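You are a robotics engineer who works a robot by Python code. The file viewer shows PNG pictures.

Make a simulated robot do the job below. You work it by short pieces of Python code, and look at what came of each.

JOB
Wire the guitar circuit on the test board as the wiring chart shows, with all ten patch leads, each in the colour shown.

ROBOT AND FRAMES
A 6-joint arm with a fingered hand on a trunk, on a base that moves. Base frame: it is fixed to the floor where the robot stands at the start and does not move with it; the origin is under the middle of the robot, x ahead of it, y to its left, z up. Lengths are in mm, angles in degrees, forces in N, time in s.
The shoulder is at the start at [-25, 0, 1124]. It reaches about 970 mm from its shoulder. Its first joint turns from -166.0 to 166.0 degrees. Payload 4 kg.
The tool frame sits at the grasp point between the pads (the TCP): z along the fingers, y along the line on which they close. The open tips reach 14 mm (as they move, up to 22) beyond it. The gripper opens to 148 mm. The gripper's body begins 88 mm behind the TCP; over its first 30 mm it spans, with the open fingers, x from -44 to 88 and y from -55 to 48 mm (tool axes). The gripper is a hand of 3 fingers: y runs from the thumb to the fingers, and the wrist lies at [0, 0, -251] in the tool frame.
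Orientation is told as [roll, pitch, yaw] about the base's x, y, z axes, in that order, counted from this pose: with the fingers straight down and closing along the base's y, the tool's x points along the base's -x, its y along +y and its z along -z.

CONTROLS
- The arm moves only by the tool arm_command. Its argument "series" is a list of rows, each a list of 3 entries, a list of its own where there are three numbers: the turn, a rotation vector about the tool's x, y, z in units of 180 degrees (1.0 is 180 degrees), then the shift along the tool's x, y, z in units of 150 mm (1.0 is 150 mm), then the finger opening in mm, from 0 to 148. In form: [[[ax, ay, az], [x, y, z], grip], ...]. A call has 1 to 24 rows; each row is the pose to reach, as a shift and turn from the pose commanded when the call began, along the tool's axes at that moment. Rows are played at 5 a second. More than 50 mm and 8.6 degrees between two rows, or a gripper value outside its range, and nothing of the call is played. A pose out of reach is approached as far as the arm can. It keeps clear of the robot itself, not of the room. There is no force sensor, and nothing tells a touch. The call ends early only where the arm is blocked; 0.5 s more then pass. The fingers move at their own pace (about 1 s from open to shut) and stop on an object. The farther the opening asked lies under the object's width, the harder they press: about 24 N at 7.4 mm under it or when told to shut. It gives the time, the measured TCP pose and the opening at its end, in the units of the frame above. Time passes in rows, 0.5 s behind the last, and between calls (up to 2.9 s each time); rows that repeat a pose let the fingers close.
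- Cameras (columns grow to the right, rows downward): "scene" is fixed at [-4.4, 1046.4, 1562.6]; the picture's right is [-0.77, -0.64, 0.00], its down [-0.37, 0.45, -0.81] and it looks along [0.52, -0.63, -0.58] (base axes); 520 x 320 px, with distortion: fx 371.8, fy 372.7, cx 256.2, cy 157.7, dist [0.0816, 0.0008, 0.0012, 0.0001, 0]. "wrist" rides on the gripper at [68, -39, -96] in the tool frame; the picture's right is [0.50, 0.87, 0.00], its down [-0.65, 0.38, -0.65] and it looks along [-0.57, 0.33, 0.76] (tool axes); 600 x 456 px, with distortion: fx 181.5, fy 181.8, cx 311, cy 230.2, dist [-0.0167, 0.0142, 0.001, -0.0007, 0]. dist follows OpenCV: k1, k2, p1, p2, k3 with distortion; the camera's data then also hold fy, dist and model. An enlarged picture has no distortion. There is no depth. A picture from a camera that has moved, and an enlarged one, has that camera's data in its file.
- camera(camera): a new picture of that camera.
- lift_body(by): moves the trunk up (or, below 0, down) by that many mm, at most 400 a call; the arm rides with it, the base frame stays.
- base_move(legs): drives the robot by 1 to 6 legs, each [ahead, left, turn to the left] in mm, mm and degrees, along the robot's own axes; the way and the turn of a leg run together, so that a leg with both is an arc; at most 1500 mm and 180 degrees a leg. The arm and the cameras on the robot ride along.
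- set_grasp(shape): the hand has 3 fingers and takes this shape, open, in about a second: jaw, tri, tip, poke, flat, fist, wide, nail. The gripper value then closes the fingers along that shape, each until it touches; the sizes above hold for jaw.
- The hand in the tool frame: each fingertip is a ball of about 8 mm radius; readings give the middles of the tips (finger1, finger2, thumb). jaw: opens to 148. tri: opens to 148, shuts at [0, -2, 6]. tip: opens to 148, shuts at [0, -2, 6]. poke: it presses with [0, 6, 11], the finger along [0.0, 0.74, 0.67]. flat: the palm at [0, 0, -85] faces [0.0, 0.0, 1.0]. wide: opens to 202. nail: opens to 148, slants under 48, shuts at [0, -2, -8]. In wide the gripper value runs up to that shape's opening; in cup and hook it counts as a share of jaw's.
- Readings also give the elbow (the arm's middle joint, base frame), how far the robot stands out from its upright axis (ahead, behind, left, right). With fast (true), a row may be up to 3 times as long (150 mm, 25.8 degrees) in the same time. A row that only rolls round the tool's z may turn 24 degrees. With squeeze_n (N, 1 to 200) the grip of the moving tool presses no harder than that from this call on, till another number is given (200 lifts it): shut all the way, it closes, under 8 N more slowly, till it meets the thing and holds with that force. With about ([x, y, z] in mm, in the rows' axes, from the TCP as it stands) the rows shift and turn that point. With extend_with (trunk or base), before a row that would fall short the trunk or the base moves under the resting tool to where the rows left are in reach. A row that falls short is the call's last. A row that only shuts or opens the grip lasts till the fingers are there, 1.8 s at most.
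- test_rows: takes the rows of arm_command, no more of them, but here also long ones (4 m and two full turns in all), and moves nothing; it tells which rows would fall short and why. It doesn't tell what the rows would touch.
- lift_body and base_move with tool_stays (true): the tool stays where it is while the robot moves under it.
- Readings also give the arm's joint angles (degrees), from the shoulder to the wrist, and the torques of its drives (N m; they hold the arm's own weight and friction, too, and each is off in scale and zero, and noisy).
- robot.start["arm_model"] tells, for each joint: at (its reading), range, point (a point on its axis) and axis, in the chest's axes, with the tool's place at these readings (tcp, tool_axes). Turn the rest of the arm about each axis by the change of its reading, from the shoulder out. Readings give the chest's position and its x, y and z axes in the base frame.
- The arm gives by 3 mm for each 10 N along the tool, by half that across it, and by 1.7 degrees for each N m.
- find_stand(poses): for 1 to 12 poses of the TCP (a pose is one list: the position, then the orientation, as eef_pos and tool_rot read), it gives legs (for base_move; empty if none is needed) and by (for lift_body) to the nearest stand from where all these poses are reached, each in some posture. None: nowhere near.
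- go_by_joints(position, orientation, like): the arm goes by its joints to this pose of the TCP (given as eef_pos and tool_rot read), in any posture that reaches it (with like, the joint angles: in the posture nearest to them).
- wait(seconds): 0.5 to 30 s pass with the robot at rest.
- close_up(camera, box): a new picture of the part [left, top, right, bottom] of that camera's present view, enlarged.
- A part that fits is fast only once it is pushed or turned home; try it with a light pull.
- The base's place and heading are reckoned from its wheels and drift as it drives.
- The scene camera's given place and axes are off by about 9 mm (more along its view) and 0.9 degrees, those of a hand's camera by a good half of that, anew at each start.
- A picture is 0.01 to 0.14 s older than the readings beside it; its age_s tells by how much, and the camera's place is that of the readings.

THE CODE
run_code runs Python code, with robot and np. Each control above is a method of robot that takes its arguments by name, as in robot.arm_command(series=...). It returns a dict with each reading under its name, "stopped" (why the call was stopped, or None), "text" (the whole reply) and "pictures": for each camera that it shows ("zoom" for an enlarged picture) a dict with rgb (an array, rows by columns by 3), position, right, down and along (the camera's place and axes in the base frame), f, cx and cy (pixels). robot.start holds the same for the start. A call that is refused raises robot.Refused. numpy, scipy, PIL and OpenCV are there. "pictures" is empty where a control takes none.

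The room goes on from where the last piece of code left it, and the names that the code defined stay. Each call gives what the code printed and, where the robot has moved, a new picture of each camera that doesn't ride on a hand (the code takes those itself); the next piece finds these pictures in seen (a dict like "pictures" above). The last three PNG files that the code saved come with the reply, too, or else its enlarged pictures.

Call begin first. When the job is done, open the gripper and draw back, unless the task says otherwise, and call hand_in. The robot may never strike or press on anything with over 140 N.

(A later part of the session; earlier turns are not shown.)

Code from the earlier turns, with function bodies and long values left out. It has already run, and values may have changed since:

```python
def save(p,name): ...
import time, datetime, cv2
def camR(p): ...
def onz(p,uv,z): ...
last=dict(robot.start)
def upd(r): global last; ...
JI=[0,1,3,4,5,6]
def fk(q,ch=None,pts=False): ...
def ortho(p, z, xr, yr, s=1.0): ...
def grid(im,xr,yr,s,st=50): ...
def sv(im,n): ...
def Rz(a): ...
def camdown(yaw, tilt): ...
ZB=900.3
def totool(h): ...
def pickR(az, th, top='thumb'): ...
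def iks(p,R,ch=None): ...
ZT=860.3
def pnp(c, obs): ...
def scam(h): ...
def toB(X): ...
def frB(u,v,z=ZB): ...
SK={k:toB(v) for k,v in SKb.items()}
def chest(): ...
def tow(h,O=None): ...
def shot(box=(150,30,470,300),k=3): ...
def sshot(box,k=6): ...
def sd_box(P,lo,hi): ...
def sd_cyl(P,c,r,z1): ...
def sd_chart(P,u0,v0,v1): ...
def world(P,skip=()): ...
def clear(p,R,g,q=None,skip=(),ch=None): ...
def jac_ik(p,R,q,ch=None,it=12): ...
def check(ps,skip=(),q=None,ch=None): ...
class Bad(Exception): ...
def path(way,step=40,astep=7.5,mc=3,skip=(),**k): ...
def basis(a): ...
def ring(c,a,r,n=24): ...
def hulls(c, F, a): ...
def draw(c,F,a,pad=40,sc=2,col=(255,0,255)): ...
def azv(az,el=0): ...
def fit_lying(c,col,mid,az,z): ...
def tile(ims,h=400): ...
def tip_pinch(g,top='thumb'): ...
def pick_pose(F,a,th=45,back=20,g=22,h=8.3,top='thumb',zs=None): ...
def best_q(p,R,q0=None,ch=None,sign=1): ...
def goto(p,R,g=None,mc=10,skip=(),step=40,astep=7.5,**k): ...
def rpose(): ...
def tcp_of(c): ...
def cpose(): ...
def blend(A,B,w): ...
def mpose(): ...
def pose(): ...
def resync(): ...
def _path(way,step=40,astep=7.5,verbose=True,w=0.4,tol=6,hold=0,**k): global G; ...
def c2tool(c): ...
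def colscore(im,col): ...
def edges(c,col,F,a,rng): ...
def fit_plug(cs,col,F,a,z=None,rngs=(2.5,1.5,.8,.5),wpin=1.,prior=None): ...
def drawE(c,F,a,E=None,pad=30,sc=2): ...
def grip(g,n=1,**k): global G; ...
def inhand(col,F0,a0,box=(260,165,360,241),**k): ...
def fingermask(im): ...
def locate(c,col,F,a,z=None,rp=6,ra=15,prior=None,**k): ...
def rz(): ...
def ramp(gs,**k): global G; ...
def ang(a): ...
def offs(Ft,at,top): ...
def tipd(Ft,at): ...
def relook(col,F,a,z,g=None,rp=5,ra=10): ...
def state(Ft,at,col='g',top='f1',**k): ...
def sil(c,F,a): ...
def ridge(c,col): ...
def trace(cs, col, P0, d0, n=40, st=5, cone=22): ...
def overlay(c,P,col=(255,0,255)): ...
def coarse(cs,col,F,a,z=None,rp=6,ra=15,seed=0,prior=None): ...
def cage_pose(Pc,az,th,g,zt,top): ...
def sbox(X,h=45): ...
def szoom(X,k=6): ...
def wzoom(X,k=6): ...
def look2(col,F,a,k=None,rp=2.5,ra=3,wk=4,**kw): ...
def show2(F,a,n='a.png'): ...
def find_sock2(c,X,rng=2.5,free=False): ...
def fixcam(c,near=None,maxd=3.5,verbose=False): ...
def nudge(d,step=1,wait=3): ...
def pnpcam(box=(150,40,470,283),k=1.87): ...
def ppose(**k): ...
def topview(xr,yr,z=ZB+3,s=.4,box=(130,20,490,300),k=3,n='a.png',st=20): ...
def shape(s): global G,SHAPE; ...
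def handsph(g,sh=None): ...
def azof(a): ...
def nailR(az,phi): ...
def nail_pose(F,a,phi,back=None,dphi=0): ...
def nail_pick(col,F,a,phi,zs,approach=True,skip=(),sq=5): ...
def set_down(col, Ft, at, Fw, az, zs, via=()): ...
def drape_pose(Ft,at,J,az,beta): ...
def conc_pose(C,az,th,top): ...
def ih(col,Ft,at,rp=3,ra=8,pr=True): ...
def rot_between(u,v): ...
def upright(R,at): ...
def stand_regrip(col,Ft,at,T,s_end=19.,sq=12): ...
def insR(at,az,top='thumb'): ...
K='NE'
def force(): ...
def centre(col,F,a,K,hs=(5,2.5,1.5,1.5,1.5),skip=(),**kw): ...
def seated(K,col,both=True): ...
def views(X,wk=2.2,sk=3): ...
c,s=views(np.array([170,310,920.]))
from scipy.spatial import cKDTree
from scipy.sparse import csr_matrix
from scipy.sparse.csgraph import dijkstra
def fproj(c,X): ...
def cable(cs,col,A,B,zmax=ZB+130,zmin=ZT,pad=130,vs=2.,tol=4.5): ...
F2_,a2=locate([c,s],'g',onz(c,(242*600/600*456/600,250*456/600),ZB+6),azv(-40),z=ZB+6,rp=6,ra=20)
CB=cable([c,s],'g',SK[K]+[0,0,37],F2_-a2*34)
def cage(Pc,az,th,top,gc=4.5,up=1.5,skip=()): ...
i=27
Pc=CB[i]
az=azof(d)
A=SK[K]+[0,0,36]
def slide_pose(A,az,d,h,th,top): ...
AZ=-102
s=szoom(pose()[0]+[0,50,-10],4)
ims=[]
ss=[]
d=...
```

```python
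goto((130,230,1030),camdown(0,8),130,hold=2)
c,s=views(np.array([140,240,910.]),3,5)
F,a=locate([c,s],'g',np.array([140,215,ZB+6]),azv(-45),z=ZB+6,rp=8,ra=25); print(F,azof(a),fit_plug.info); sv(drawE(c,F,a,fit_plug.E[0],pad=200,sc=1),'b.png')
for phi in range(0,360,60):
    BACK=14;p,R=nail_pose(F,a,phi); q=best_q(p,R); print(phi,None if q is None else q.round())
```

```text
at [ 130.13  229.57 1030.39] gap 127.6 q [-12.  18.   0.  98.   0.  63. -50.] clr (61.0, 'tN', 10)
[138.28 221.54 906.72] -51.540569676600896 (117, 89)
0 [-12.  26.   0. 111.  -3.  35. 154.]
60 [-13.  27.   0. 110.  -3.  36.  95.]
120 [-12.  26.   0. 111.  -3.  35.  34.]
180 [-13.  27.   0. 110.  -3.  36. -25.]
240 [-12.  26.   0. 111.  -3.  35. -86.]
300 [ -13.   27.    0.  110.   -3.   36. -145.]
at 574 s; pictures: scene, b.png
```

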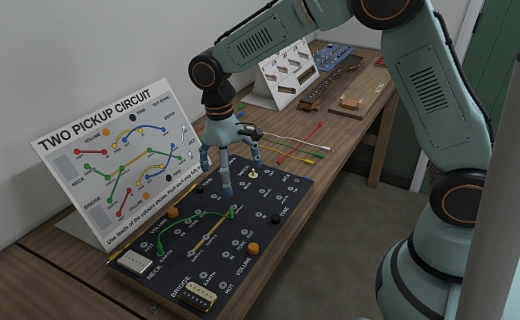

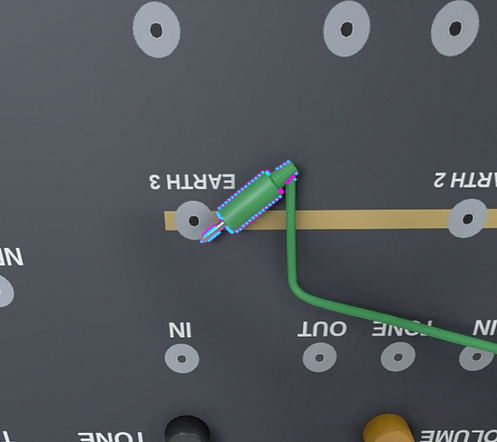

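```python
BACK=16
Ft,at=nail_pick('g',F,a,180,ZB)
s=szoom(pose()[0],6); save(s,'b.png')
```

```text
refit [ 0.37 -0.04 -1.11] -0.6 (58, 51)
  down -2 1.6 [-0.1   0.27 -0.44]
   r [16.  16.7 16.1] z [-8.  -7.2 -8.3] 18.8 580.8
  held [-8.5  -5.42  4.71] [-0.56  0.25  0.79] 37.8 (15, 4) [11.8 16.6  6.5] r [ 4.4 13.6 16.1] z [-7.4 -8.  -8.3] 8.4 582.5
at 583 s; pictures: scene, a.png, b.png
```

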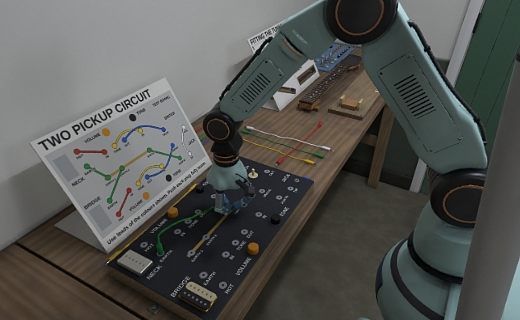

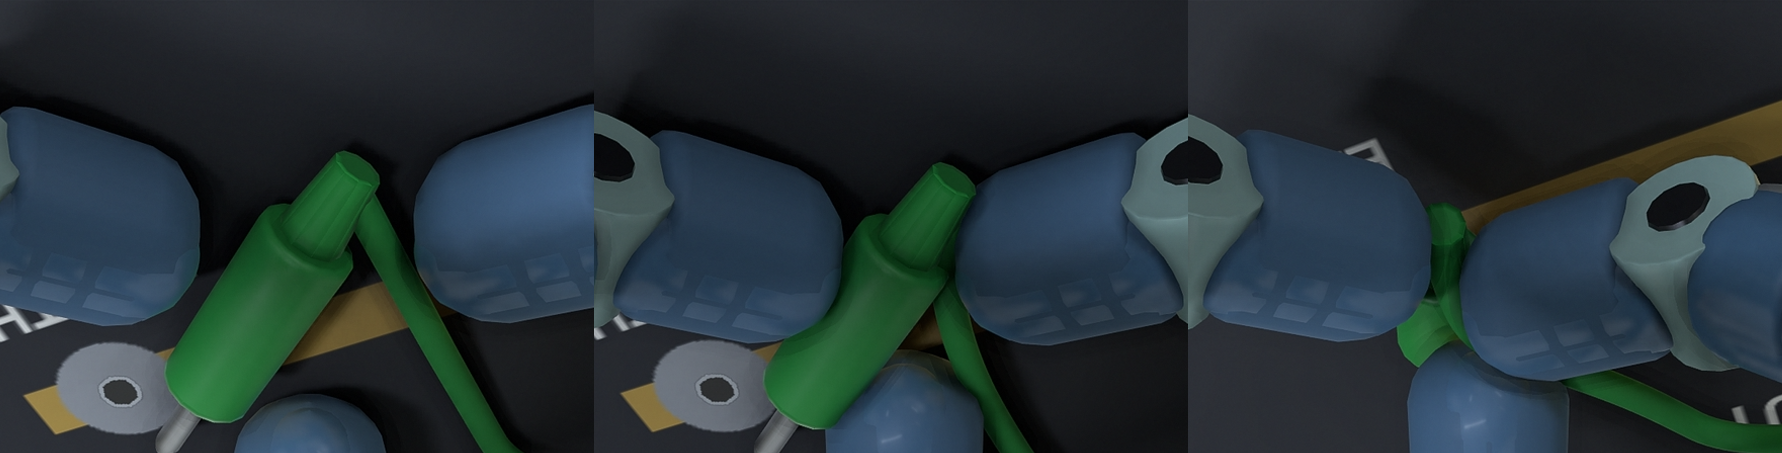

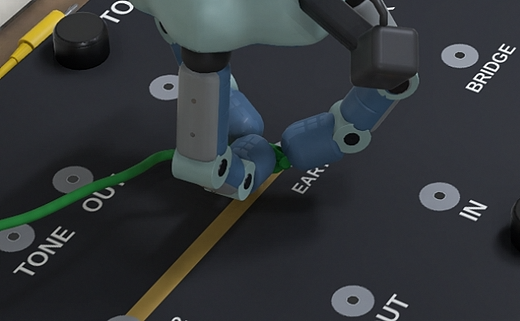

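```python
pp,RR=pose()
path([(pp+[10,-25,-4],Rz(-20)@RR)],step=4,astep=3,hold=2); print(*rz())
c=shot((255,168,365,252),5.4); s=szoom(pose()[0],6); sv(tile([c['rgb'],s['rgb']],500),'a.png')
```

```text
at [142.74 212.34 918.36] gap 7.9 q [-10.  26.   0. 108.  -2.  38.  -8.] clr (18.0, 'board', 0)
r [ 5.2 13.3 16.1] z [-6.9 -9.2 -8.3] 7.9 584.4
at 584 s; pictures: scene, a.png
```

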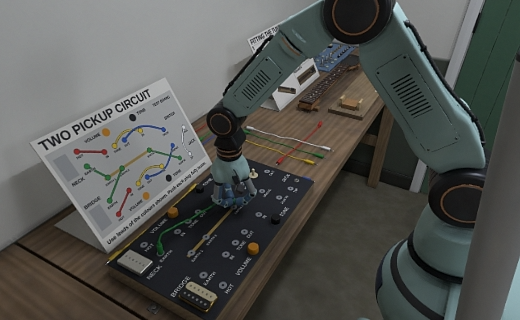

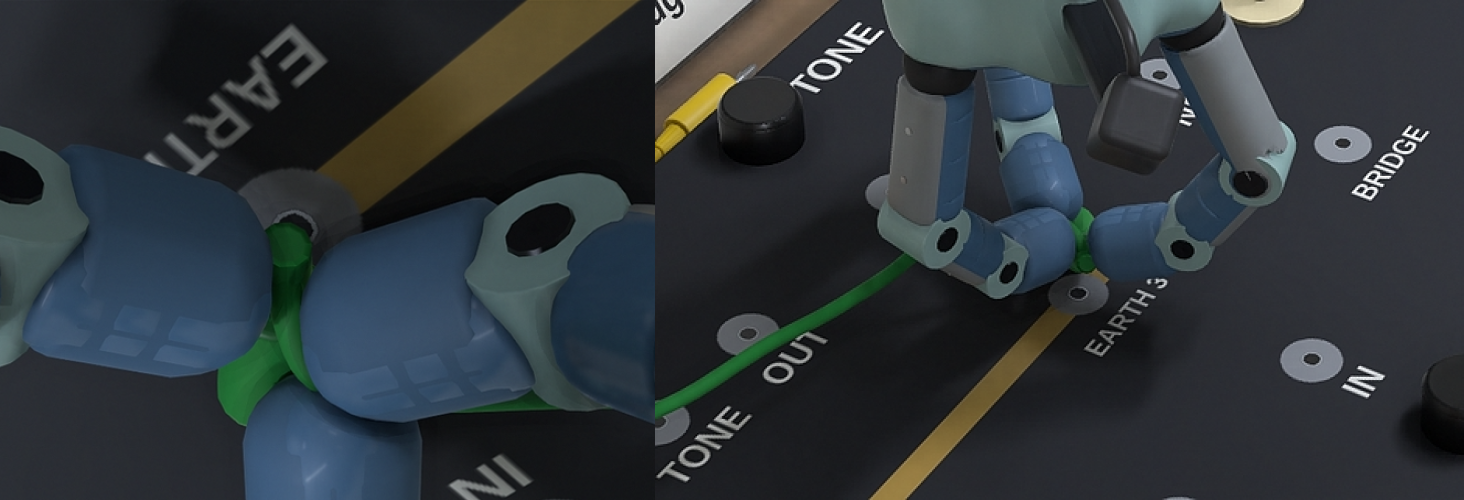

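```python
pp,RR=pose(); R2=Rz(-35)@RR
path([((152,186,915),R2)],step=4,astep=3,hold=2); print(*rz())
s=szoom(pose()[0]+[0,60,0],3.5)
_path([((152,187,905),R2)],step=3,w=0); ramp(np.linspace(10,34,10)); path([((152,187,950),R2)],step=8,mc=-3)
shape('jaw'); path([((130,230,1030),R2)],verbose=False);goto((130,230,1030),camdown(0,8),130,hold=2)
c,s2=views(np.array([160,270,910.]),2,3)
sv(tile([s['rgb'],s2['rgb'],c['rgb']],450),'a.png')
```

```text
at [152.22 187.31 915.64] gap 6.0 q [ -7.  26.   0. 107.  -2.  39.  24.] clr (14.7, 'board', 20)
r [ 6.9  9.8 17.1] z [-5.7 -8.9 -7. ] 6.0 587.3
at [152.29 186.54 950.63] gap 33.5 q [ -7.  23.   0. 106.  -2.  43.  24.] clr (12.2, 'board', 20)
at [ 129.77  229.24 1029.85] gap 129.6 q [-12.  19.   0.  98.   0.  63. -50.] clr (100.6, 'tN', 10)
at 598 s; pictures: scene
```

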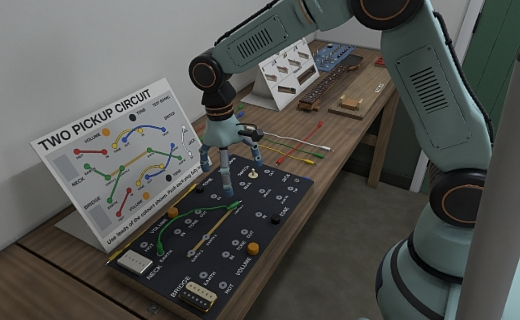

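```python
def tile(ims,h=400):
    out=np.hstack([cv2.resize(i,(int(i.shape[1]*h/i.shape[0]),h),interpolation=cv2.INTER_AREA) for i in ims])
    return out if out.shape[1]<=1800 else cv2.resize(out,None,fx=1800/out.shape[1],fy=1800/out.shape[1],interpolation=cv2.INTER_AREA)
sv(tile([s['rgb'],s2['rgb']],500),'a.png'); sv(grid(ortho(c,ZB+5,(60,280),(100,460),.4),(60,280),(100,460),.4,20),'b.png')
```

```text
at 598 s; pictures: a.png, b.png
```

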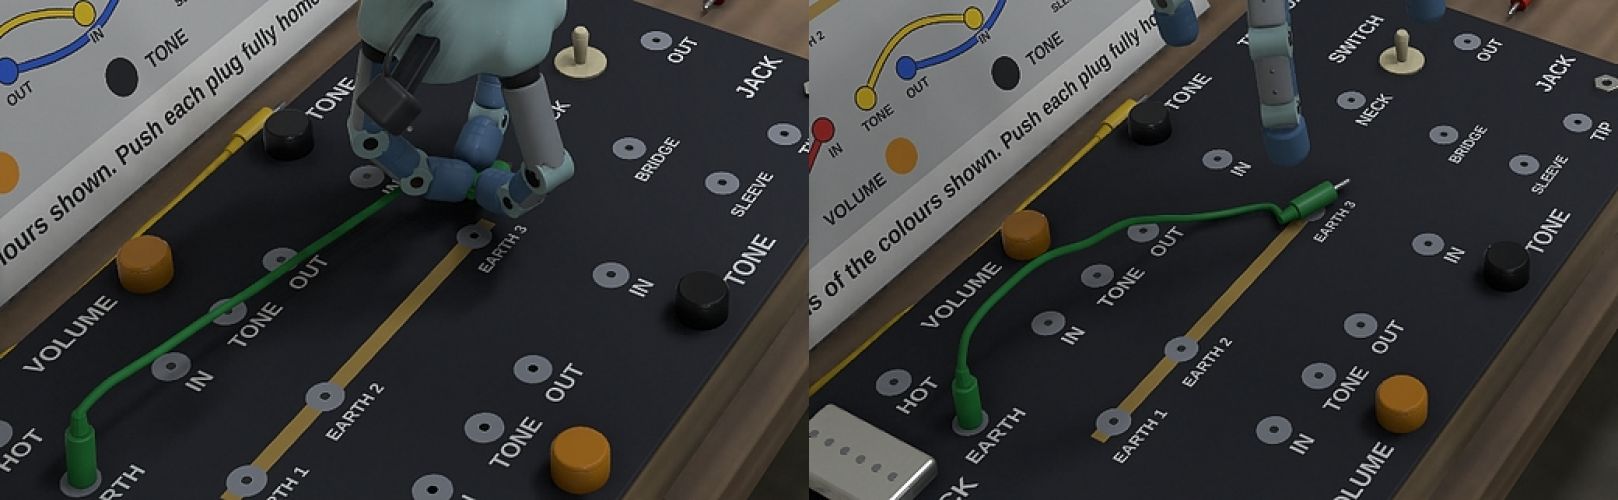

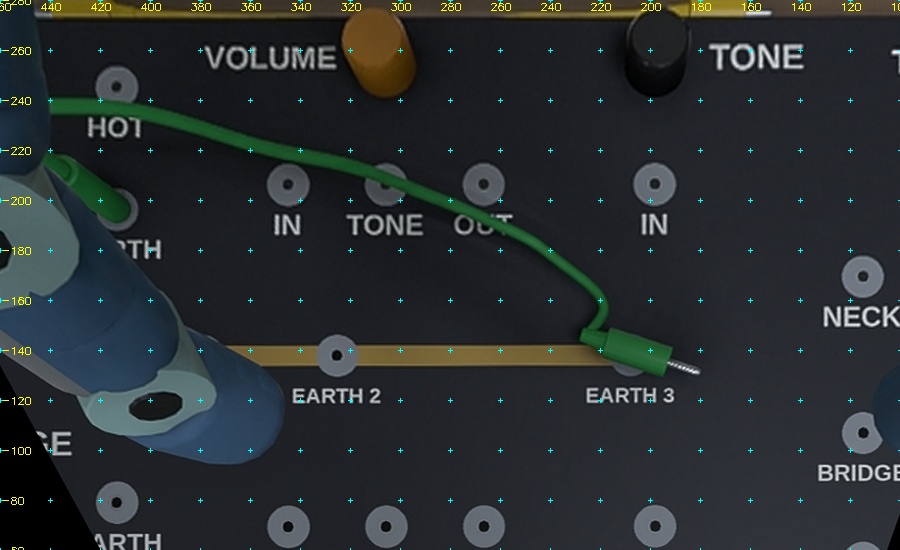

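```python
F,a=locate([c,s2],'g',np.array([136,193,ZB+6]),azv(-106),z=ZB+6,rp=4,ra=10); print(F,azof(a),fit_plug.info)
CB=cable([c,s2],'g',SK[K]+[0,0,37],F-a*34); print(len(CB)*5,CB[::3].round())
i=max(j for j in range(len(CB)) if CB[j,2]>ZB+21); Pc=CB[i]; d=CB[i+3]-CB[i-3]; az=azof(d); print(i,Pc,az,np.degrees(np.arcsin(d[2]/np.linalg.norm(d))))
sv(tile([overlay(c,CB),overlay(s2,CB)],600),'a.png')
```

```text
[135.07 193.18 906.34] -107.34255263585344 (125, 108)
35 [[199. 415. 935.]
 [199. 414. 921.]
 [199. 408. 908.]]
2 [199.2  413.64 925.59] 90.0 29.50740141642193
at 598 s; pictures: a.png
```

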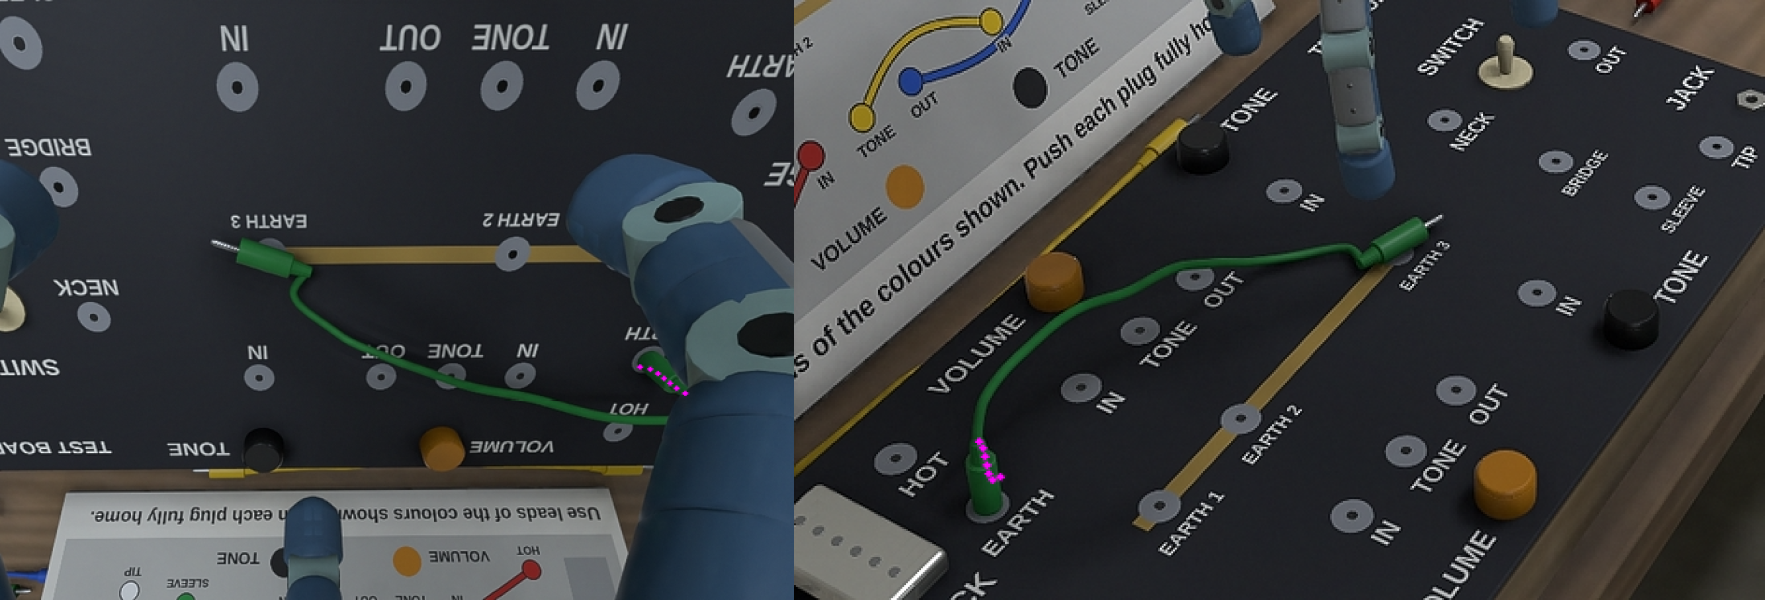

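```python
CB=cable([c,s2],'g',F-a*34,SK[K]+[0,0,50])[::-1]; print(len(CB)*5,CB[::3].round())
i=max(j for j in range(len(CB)) if CB[j,2]>ZB+21); Pc=CB[i]; d=CB[i+3]-CB[i-3]; az=azof(d); print(i,Pc,az,np.degrees(np.arcsin(d[2]/np.linalg.norm(d))))
assert 150<len(CB)*5<260
p,R,ims=cage(Pc,az,38,'thumb',gc=2.5)
AZ=azof(F-A); d0=np.linalg.norm(Pc-A); print(AZ,d0)
ss=[]
for d in (200,222):
    path([slide_pose(A,AZ,d,22,42,'thumb')],step=3,astep=2,hold=2,mc=0); print(*rz())
    ims.append(shot((250,140,370,231),5)['rgb']); ss.append(szoom(pose()[0]+[0,40,-10],4)['rgb'])
sv(tile(ims[1:],450),'a.png'); sv(tile(ss,450),'b.png')
```

```text
230 [[207. 402. 945.]
 [205. 388. 950.]
 [201. 375. 954.]
 [198. 361. 957.]
 [194. 347. 958.]
 [193. 333. 951.]
 [191. 319. 947.]
 [191. 305. 942.]
 [189. 291. 937.]
 [187. 279. 929.]
 [187. 267. 919.]
 [185. 255. 911.]
 [179. 242. 906.]
 [171. 230. 904.]
 [159. 220. 904.]
 [146. 225. 906.]]
29 [187.2  271.11 922.35] -94.53967793418619 -36.26561448188241
  cage r [10.  11.  10.7] z [5.4 4.9 4.9] 8.5 607.7
-105.92573105353225 147.60482596125885
at [145.38 229.75 926.39] gap 9.1 q [-27.  43.   0.  86. -34.  78. -30.] clr (9.3, 'board', 10)
r [10.8 11.6  9.4] z [5.  5.1 4.8] 9.1 612.4
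at [139.27 208.78 926.57] gap 9.2 q [-25.  42.   0.  90. -35.  76. -30.] clr (10.1, 'board', 0)
r [ 9.9 11.6  9.4] z [3.9 5.1 4.8] 9.2 614.6
at 615 s; pictures: scene, a.png, b.png
```

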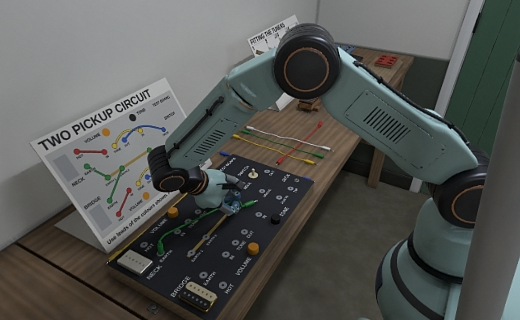

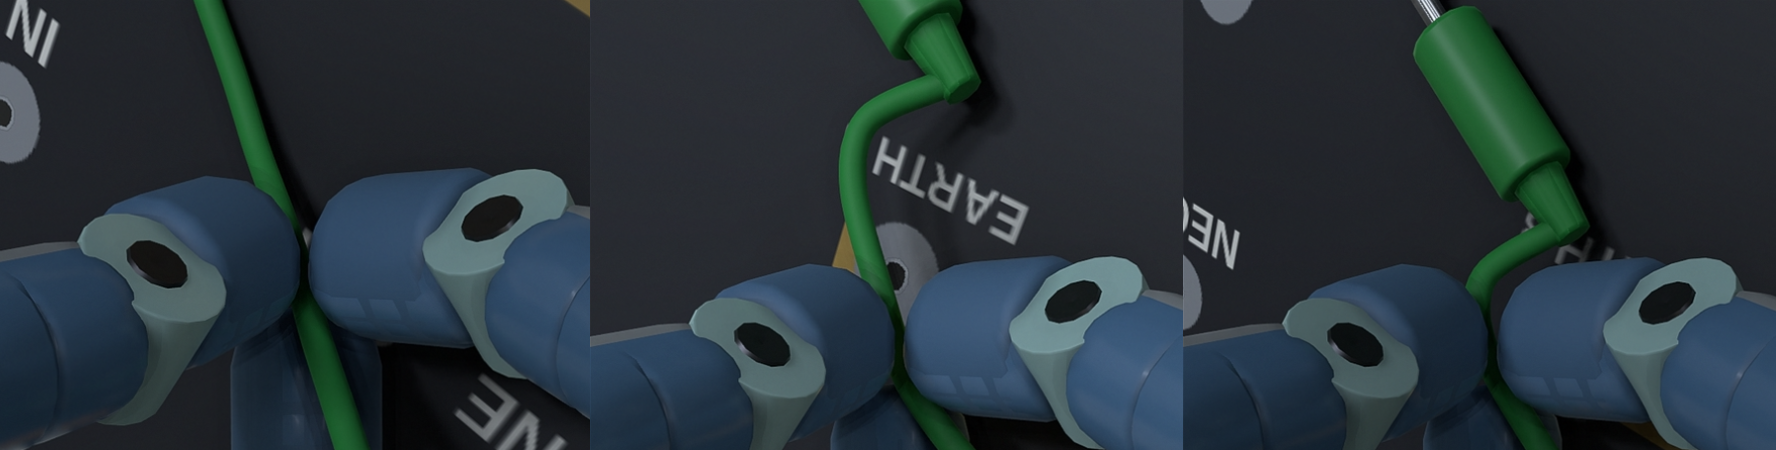

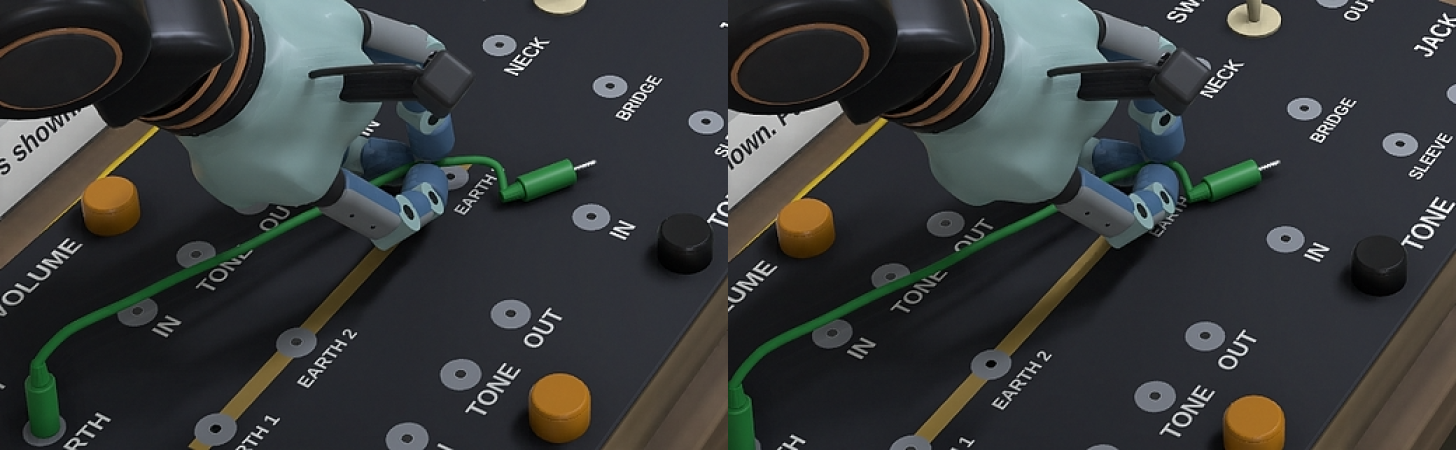

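```python
ims=[];ss=[]
for d in (232,240,247):
    path([slide_pose(A,AZ,d,24,42,'thumb')],step=2,astep=2,hold=2,mc=0,verbose=False,w=0); print(d,*rz(),last['joint torques'],cpose()[0]-pose()[0])
    ims.append(shot((250,140,370,231),5)['rgb']); ss.append(szoom(pose()[0]+[0,10,-10],6)['rgb'])
    if abs(last['joint torques'][0])>5: break
sv(tile(ims,450),'a.png'); sv(tile(ss,450),'b.png')
```

```text
232 r [ 9.8 10.1  7. ] z [7.  6.5 6.8] 0.0 616.7 [0.94, -20.37, 0.3, -5.28, -0.67, 1.15, 0.02] [-0.15  1.   -0.45]
240 r [10.1 10.3  4.7] z [7.2 8.8 6.6] 0.0 618.7 [3.82, -20.2, -0.08, -3.27, -1.21, 1.92, -0.05] [1.8  2.19 0.07]
!! stop stopped in row 5: the arm was blocked; the commanded pose is now the measured one err [1.69 6.28 0.44] 0.5
t: 620.1
eef_pos: [509.7, 509.7, 929.2]
tool_rot: [-41.6, -0.2, -6.0]
finger_gap: 0.0
shape: jaw
fingertips: [[8.1, 7.3, 8.0], [-5.6, 5.6, 7.4], [0.1, -0.5, 5.4]]
joint angles: [-23.3, 39.6, 0.0, 92.3, -35.9, 73.9, -30.7]
joint torques: [2.68, -19.59, 0.04, -3.7, -1.1, 1.71, 0.0]
elbow: [316.7, 527.5, 1352.9]
joints allow a turn about the tool's z of: [200.0, -140.0]
trunk travel left (down, up): [-273.0, 44.0]
robot x, y, heading: [83.4, 384.8, 8.6]
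stands out: [545.0, 279.0, 346.0, 260.0]
chest position: [28.1, 377.0, 1126.7]
chest axes: [[0.9794, 0.1506, -0.1344], [-0.1521, 0.9884, -0.0006], [0.1327, 0.021, 0.9909]]
stopped in row 5: the arm was blocked; the commanded pose is now the measured one
Traceback (most recent call last):
  File "code100", line 4, in <module>
    path([slide_pose(A,AZ,d,24,42,'thumb')],step=2,astep=2,hold=2,mc=0,verbose=False,w=0); print(d,*rz(),last['joint torques'],cpose()[0]-pose()[0])
    ~~~~^^^^^^^^^^^^^^^^^^^^^^^^^^^^^^^^^^^^^^^^^^^^^^^^^^^^^^^^^^^^^^^^^^^^^^^^^^^^^^^^^
  File "code22", line 77, in path
    if not _path(way,step,astep,verbose=False,**k): raise Bad('stopped')
                                                    ^^^^^^^^^^^^^^^^^^^^
Bad: stopped
at 620 s; pictures: scene, 1153_zoom.png, 1157_zoom.png, 1158_zoom.png
```

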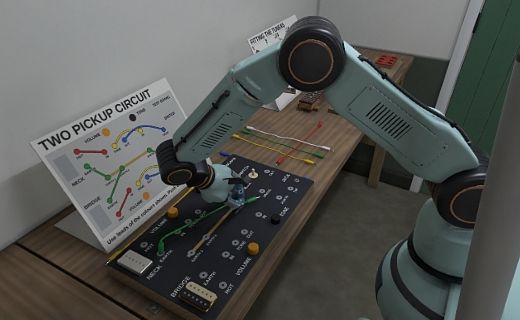

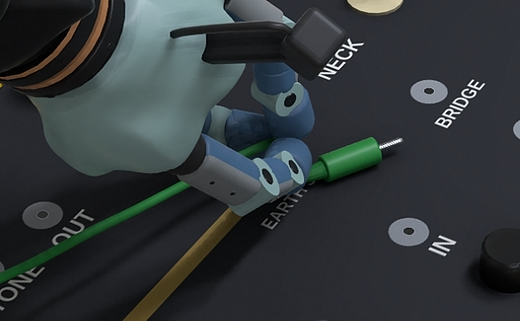

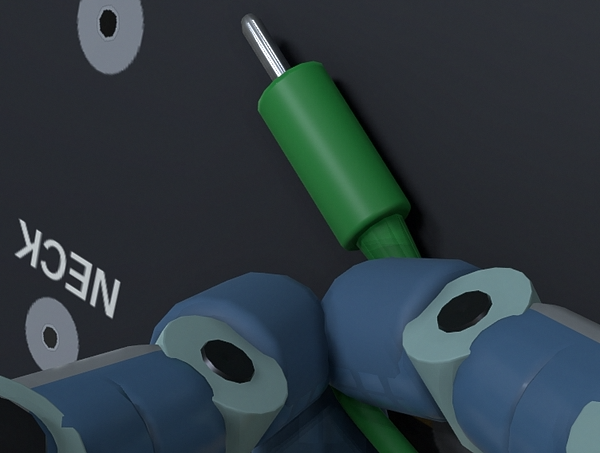

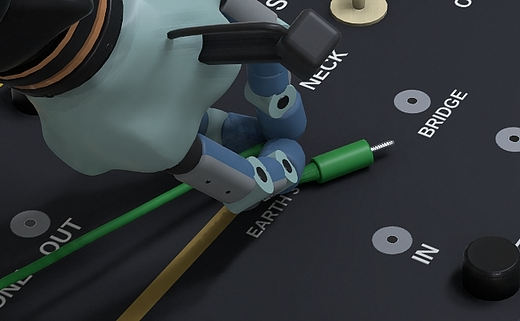

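```python
pp,RR=pose()
path([(pp-azv(AZ)*10,RR)],step=3,hold=1,mc=0); print(*rz(),last['joint torques'])
ims=[shot((250,140,370,231),5)['rgb']]
ramp(np.linspace(4,24,10)); path([(pp-azv(AZ)*10+[0,0,60],RR)],step=8,mc=0)
goto((130,260,1030),camdown(0,8),130,hold=2)
seated('NE','g',False)
c,s2=views(np.array([160,300,910.]),2,3)
sv(tile([ims[0],seated.im,s2['rgb']],450),'a.png'); sv(grid(ortho(c,ZB+5,(60,280),(100,460),.4),(60,280),(100,460),.4,20),'b.png')
```

```text
at [137.3  199.1  928.82] gap 0.0 q [-24.  40.   0.  91. -36.  75. -31.] clr (12.3, 'board', 0)
r [10.9  8.8  1.7] z [8.  8.5 5.4] 0.0 621.2 [0.34, -20.98, -0.07, -5.03, -0.59, 0.9, 0.02]
at [137.64 198.69 989.15] gap 23.2 q [-24.  34.   0.  90. -34.  80. -34.] clr (16.4, 'board', 0)
at [ 130.25  259.51 1029.45] gap 129.6 q [-15.  20.   0.  97.  -0.  64. -46.] clr (57.3, 'tN', 10)
  seated NE [-0.03 -0.32  0.2 ] [ 0.    0.03 -1.  ] (53, 51)
at 628 s; pictures: scene, a.png, b.png
```

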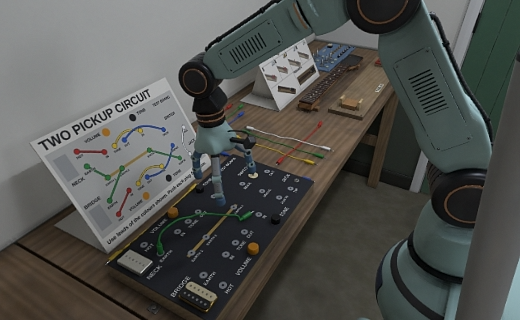

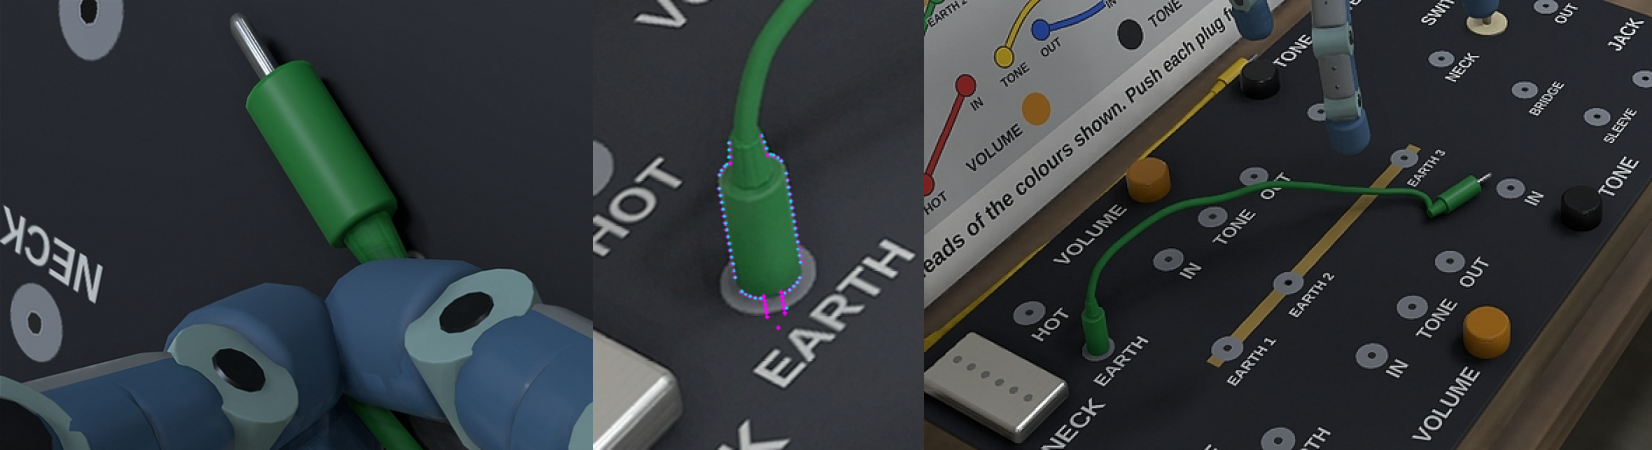

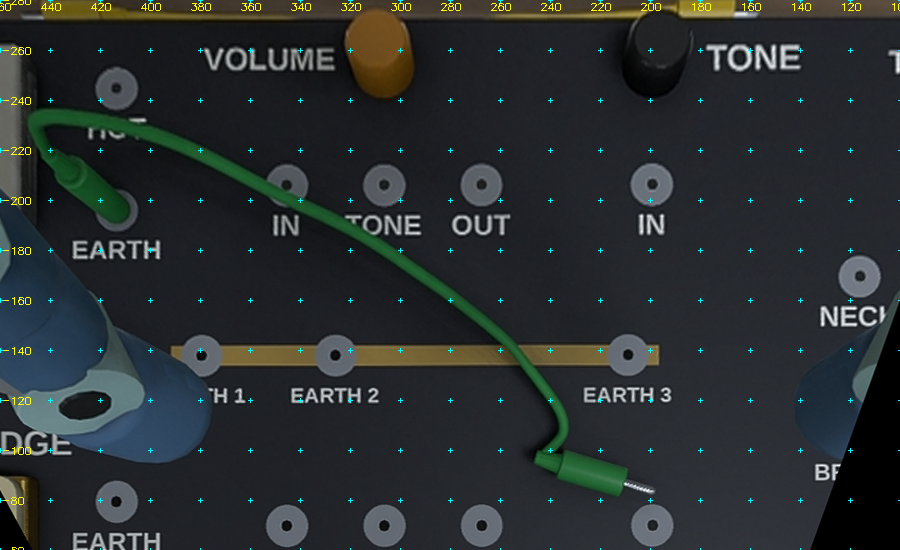

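```python
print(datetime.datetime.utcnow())
F,a=locate([c,s2],'g',np.array([87,211,ZB+6]),azv(-107),z=ZB+6,rp=4,ra=10); print(F,azof(a),fit_plug.info)
BACK=16
Ft,at=nail_pick('g',F,a,240,ZB)
def Jac():
    q=np.array(last['joint angles']);p0=fk(q)[0];J=[]
    for j in JI:
        q2=q.copy();q2[j]+=.01;J.append((fk(q2)[0]-p0)/np.radians(.01)/1000)
    return np.array(J)
def tau(n=3):
    T=[last['joint torques']]
    for i in range(n-1): upd(robot.wait(seconds=.5));T.append(last['joint torques'])
    return np.mean(T,0)[JI]
SIG=np.array([.45,.6,.4,.15,.12,.1])
def fest(t,t0): return -np.linalg.lstsq(Jac()/SIG[:,None],(t-t0)/SIG,rcond=None)[0]
```

```text
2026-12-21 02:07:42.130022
[ 87.38 211.29 906.42] -105.8803118335276 (121, 79)
  refit [ 0.7   0.3  -0.97] -0.5 (44, 38)
  down -2 4.5 [ 0.08  0.28 -0.44]
   r [16.2 21.5 16.7] z [-7.3 -8.8 -7.9] 21.4 635.3
  held [-23.53   7.47  -7.97] [-0.62 -0.27  0.73] 42.9 (0, 0) [24.  13.1 24.7] r [7.4 9.7 5.6] z [-5.8 -7.1 -6.8] 0.0 637.1
Traceback (most recent call last):
  File "code102", line 5, in <module>
    Ft,at=nail_pick('g',F,a,240,ZB)
          ~~~~~~~~~^^^^^^^^^^^^^^^^
  File "code72", line 31, in nail_pick
    if last['finger_gap']<8: raise Bad('missed')
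                             ^^^^^^^^^^^^^^^^^^^
Bad: missed
at 637 s; pictures: scene, a.png
```

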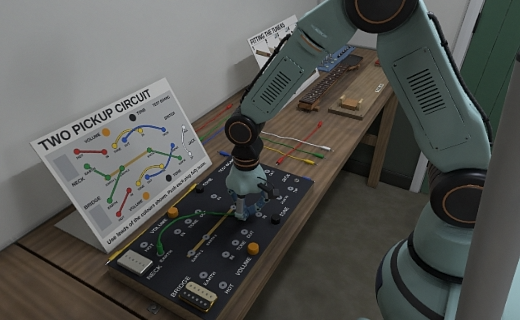

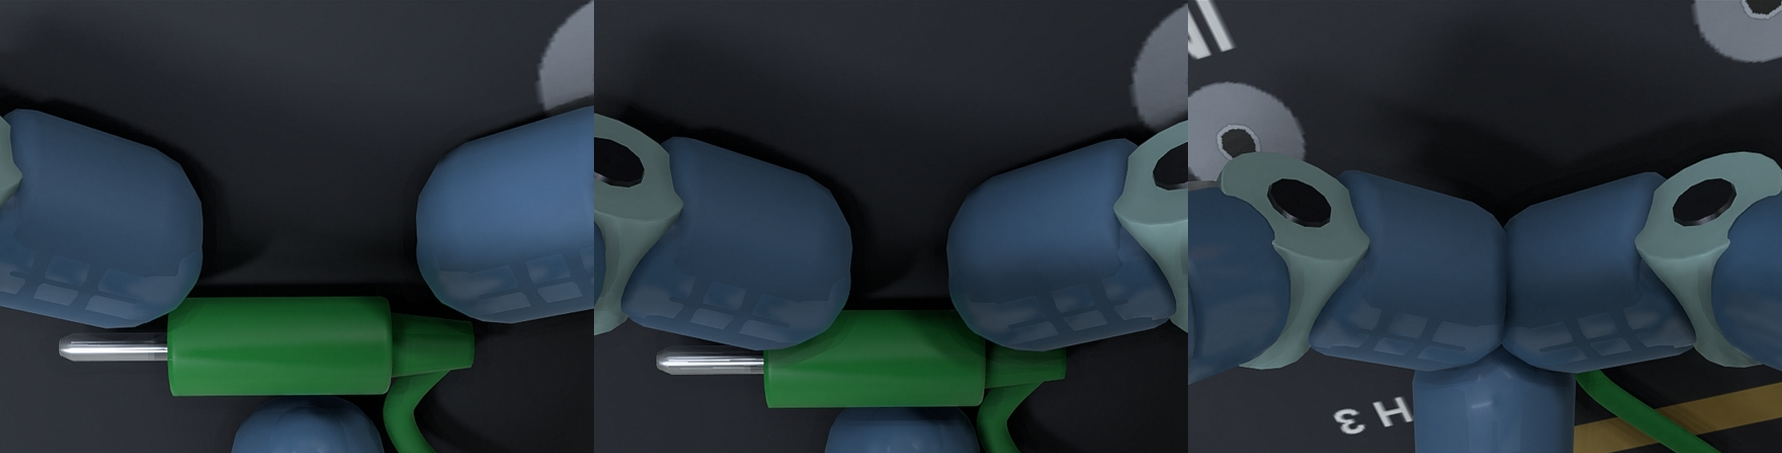

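```python
grip(40,3); path([(pose()[0]+[0,0,20],pose()[1])],verbose=False)
c=fixcam(wzoom(F-a*12,3.5),F); F,a=locate(c,'g',F,a,z=ZB+6,rp=5,ra=15); print(F,azof(a),fit_plug.info); sv(drawE(c,F,a,fit_plug.E[0],pad=120),'b.png')
assert fit_plug.info[1]>25
BACK=11
Ft,at=nail_pick('g',F,a,240,ZB,approach=False)
```

```text
[ 92.27 209.29 906.3 ] -106.95548169041666 (53, 52)
  refit [ 0.15 -0.2  -0.43] -0.2 (41, 40)
  down -2 3.8 [-0.1  -0.25  0.42]
   r [15.7 16.7 15.6] z [-8.5 -8.4 -8.6] 18.7 643.8
  held [-7.35 -6.1  -4.88] [-0.35 -0.94 -0.01] 90.4 (31, 30) [14.6 11.   9.2] r [14.  15.5 14.7] z [-8.8 -7.8 -8.3] 15.2 645.1
at 645 s; pictures: scene, b.png, a.png
```

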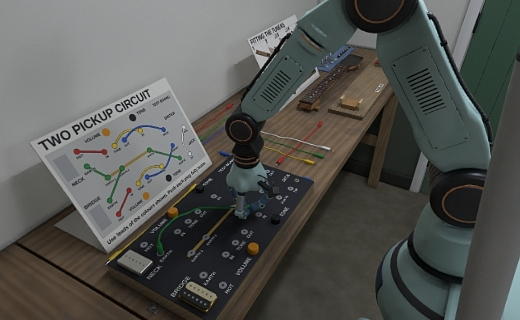

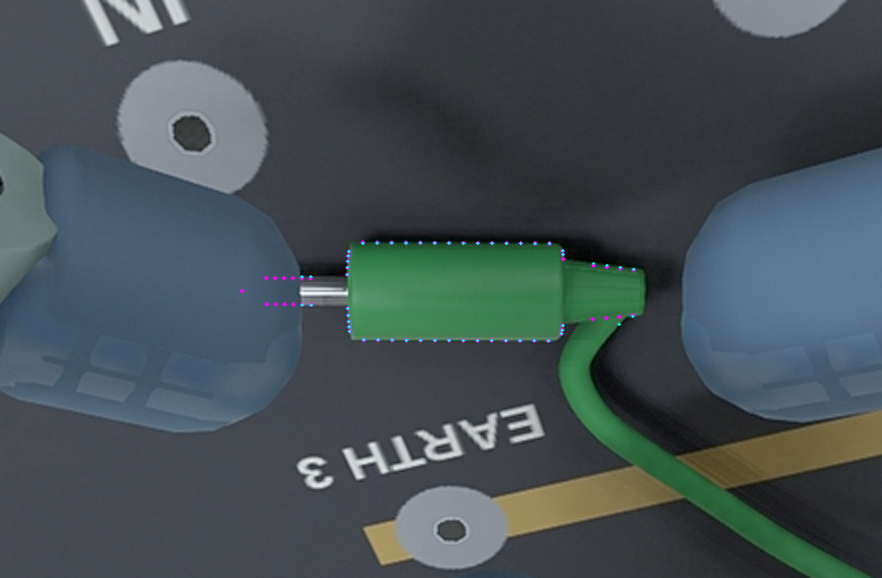

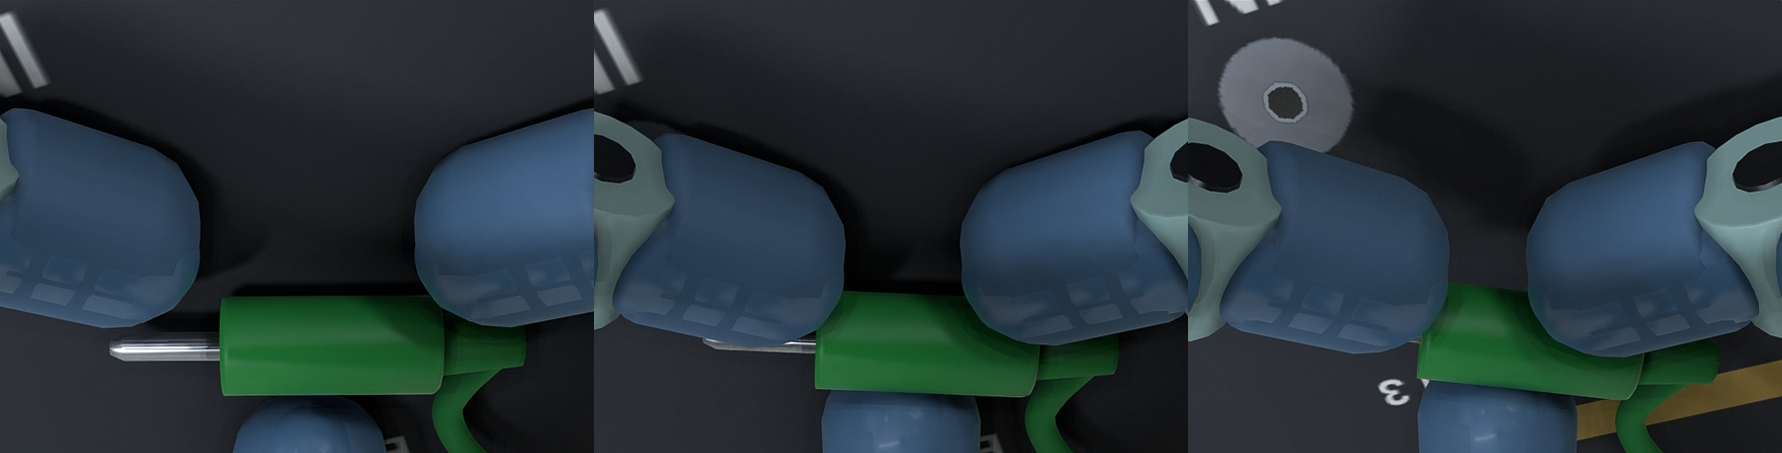

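```python
AZ=-103; Rr=nailR(AZ,azof(at))
def hold_at(d,h=16):
    J=np.array([A[0],A[1],ZB+h])+azv(AZ)*np.sqrt(d*d-(ZB+h-A[2])**2); return J-Rr@(Ft-at*34),Rr
path([hold_at(232)],step=6,hold=1); t0_=tau(2); ims=[]
for d in (238,243,247,250,253,256):
    path([hold_at(d)],step=1.5,hold=1,verbose=False,w=0); f=fest(tau(2),t0_); print(d,f,*rz(),cpose()[0]-pose()[0])
    ims.append(shot((265,180,385,271),5)['rgb'])
    if -f@azv(AZ)>2.5 or last['finger_gap']<8: break
sv(tile(ims[-3:],400),'a.png'); s=szoom(pose()[0]+[20,110,0],3.5); save(s,'b.png')
```

```text
at [135.93 167.93 911.09] gap 15.4 q [ -4.  25.   0. 111.  -1.  37. -52.] clr (11.4, 'board', 10)
Traceback (most recent call last):
  File "code104", line 5, in <module>
    path([hold_at(232)],step=6,hold=1); t0_=tau(2); ims=[]
                                            ^^^
NameError: name 'tau' is not defined
at 648 s; pictures: scene
```

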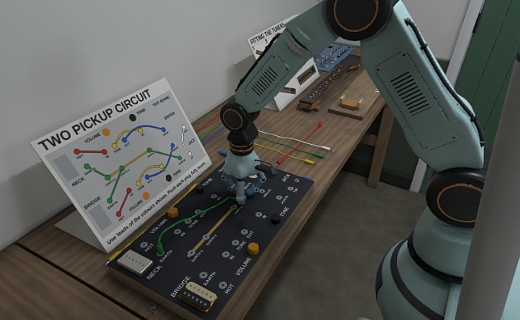

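```python
def Jac():
    q=np.array(last['joint angles']);p0=fk(q)[0];J=[]
    for j in JI:
        q2=q.copy();q2[j]+=.01;J.append((fk(q2)[0]-p0)/np.radians(.01)/1000)
    return np.array(J)
def tau(n=3):
    T=[last['joint torques']]
    for i in range(n-1): upd(robot.wait(seconds=.5));T.append(last['joint torques'])
    return np.mean(T,0)[JI]
SIG=np.array([.45,.6,.4,.15,.12,.1])
def fest(t,t0): return -np.linalg.lstsq(Jac()/SIG[:,None],(t-t0)/SIG,rcond=None)[0]
t0_=tau(2); ims=[]
for d in (237,241,244,247,250,253):
    path([hold_at(d)],step=1.5,hold=1,verbose=False,w=0); f=fest(tau(2),t0_); print(d,f,*rz(),cpose()[0]-pose()[0])
    ims.append(shot((265,180,385,271),5)['rgb'])
    if -f@azv(AZ)>2.5 or last['finger_gap']<8: break
sv(tile(ims[-3:],400),'a.png'); s=szoom(pose()[0]+[20,110,0],3.5); save(s,'b.png')
```

```text
237 [ 0.27  0.01 -0.17] r [13.9 15.5 14.7] z [-9.4 -7.8 -8.3] 15.4 649.8 [ 0.06 -0.14  0.37]
241 [0.28 0.25 0.13] r [13.9 15.5 14.7] z [-9.4 -7.8 -8.3] 15.4 651.2 [ 1.17  0.31 -0.5 ]
244 [0.14 0.49 0.07] r [12.9 13.7 14. ] z [-8.7 -9.5 -8.7] 13.8 653.0 [-0.08  0.71  0.2 ]
247 [0.34 0.55 0.32] r [12.9 13.7 14. ] z [-8.7 -9.5 -8.7] 13.9 654.4 [-1.44 -0.41  0.25]
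250 [0.52 1.49 0.34] r [12.9 13.7 14. ] z [-8.7 -9.5 -8.7] 13.8 655.8 [-1.05  0.68  0.77]
253 [0.67 1.94 0.09] r [12.9 13.7 14. ] z [-8.7 -9.5 -8.7] 13.9 657.2 [-0.22 -0.32 -1.08]
at 657 s; pictures: scene, a.png, b.png
```

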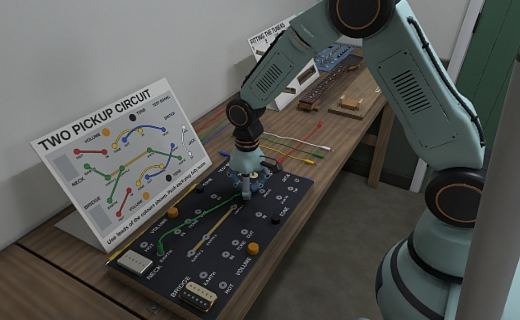

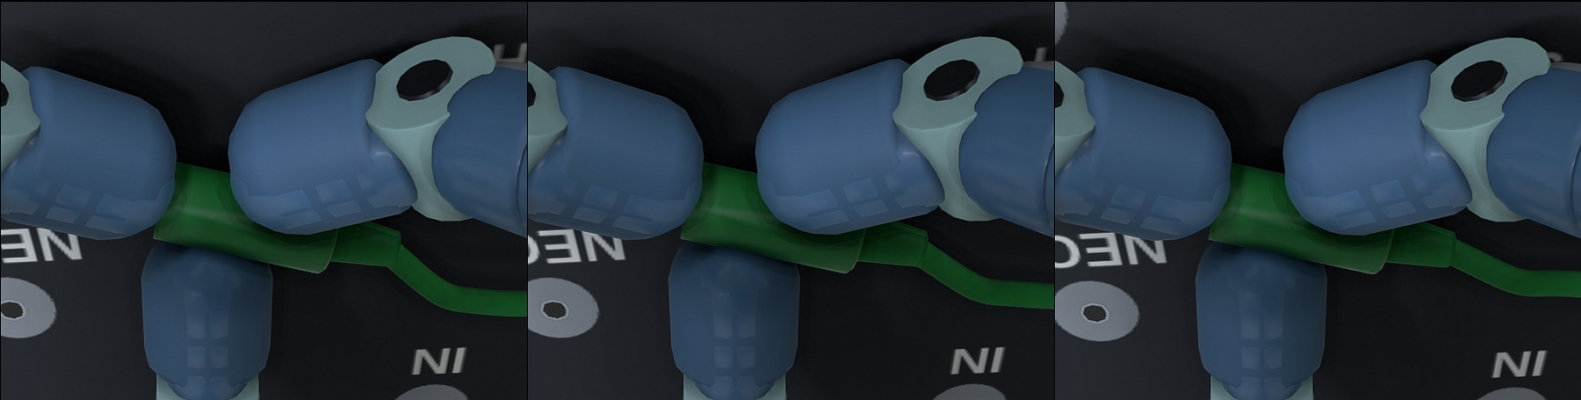

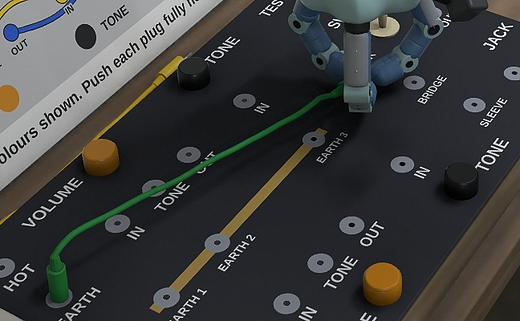

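```python
for d in (255.5,257.5):
    path([hold_at(d)],step=1.5,hold=4,verbose=False,w=0); f=fest(tau(2),t0_); print(d,f,*rz())
    if -f@azv(AZ)>3.5 or last['finger_gap']<8: break
im=shot((265,180,385,271),5)['rgb']
p,R=hold_at(228,7.5); path([hold_at(232,14)],step=5,verbose=False); p[2]=ZB+2.5; _path([(p,R)],w=0,step=3)
ramp(np.linspace(14,34,10)); path([(p+[0,0,45],R)],step=8,mc=-3,verbose=False)
shape('jaw'); goto((130,290,1050),camdown(0,8),130,hold=2)
c,s2=views(np.array([160,290,910.]),2,3)
F,a=locate([c,s2],'g',p+R@Ft*[1,1,0]+[0,0,3.5],azv(AZ),z=ZB+6,rp=8,ra=15); print(F,azof(a),fit_plug.info)
CB=cable([c,s2],'g',F-a*34,SK[K]+[0,0,40])[::-1]; print(len(CB)*5,CB[::4].round())
sv(tile([im,overlay(c,CB),overlay(s2,CB)],450),'a.png')
```

```text
255.5 [0.71 2.55 0.35] r [12.9 13.7 14. ] z [-8.7 -9.5 -8.7] 13.9 659.0
257.5 [1.02 3.31 0.67] r [12.9 13.7 14. ] z [-8.7 -9.5 -8.7] 13.9 660.8
at [ 130.36  289.69 1049.19] gap 129.1 q [-19.  20.   0.  94.   0.  67. -43.] clr (42.6, 'tN', 10)
[140.14 172.34 906.3 ] -139.39692337659858 (127, 110)
65 [[171. 238. 933.]
 [177. 225. 920.]
 [179. 211. 909.]
 [167. 195. 906.]]
at 670 s; pictures: scene, a.png
```

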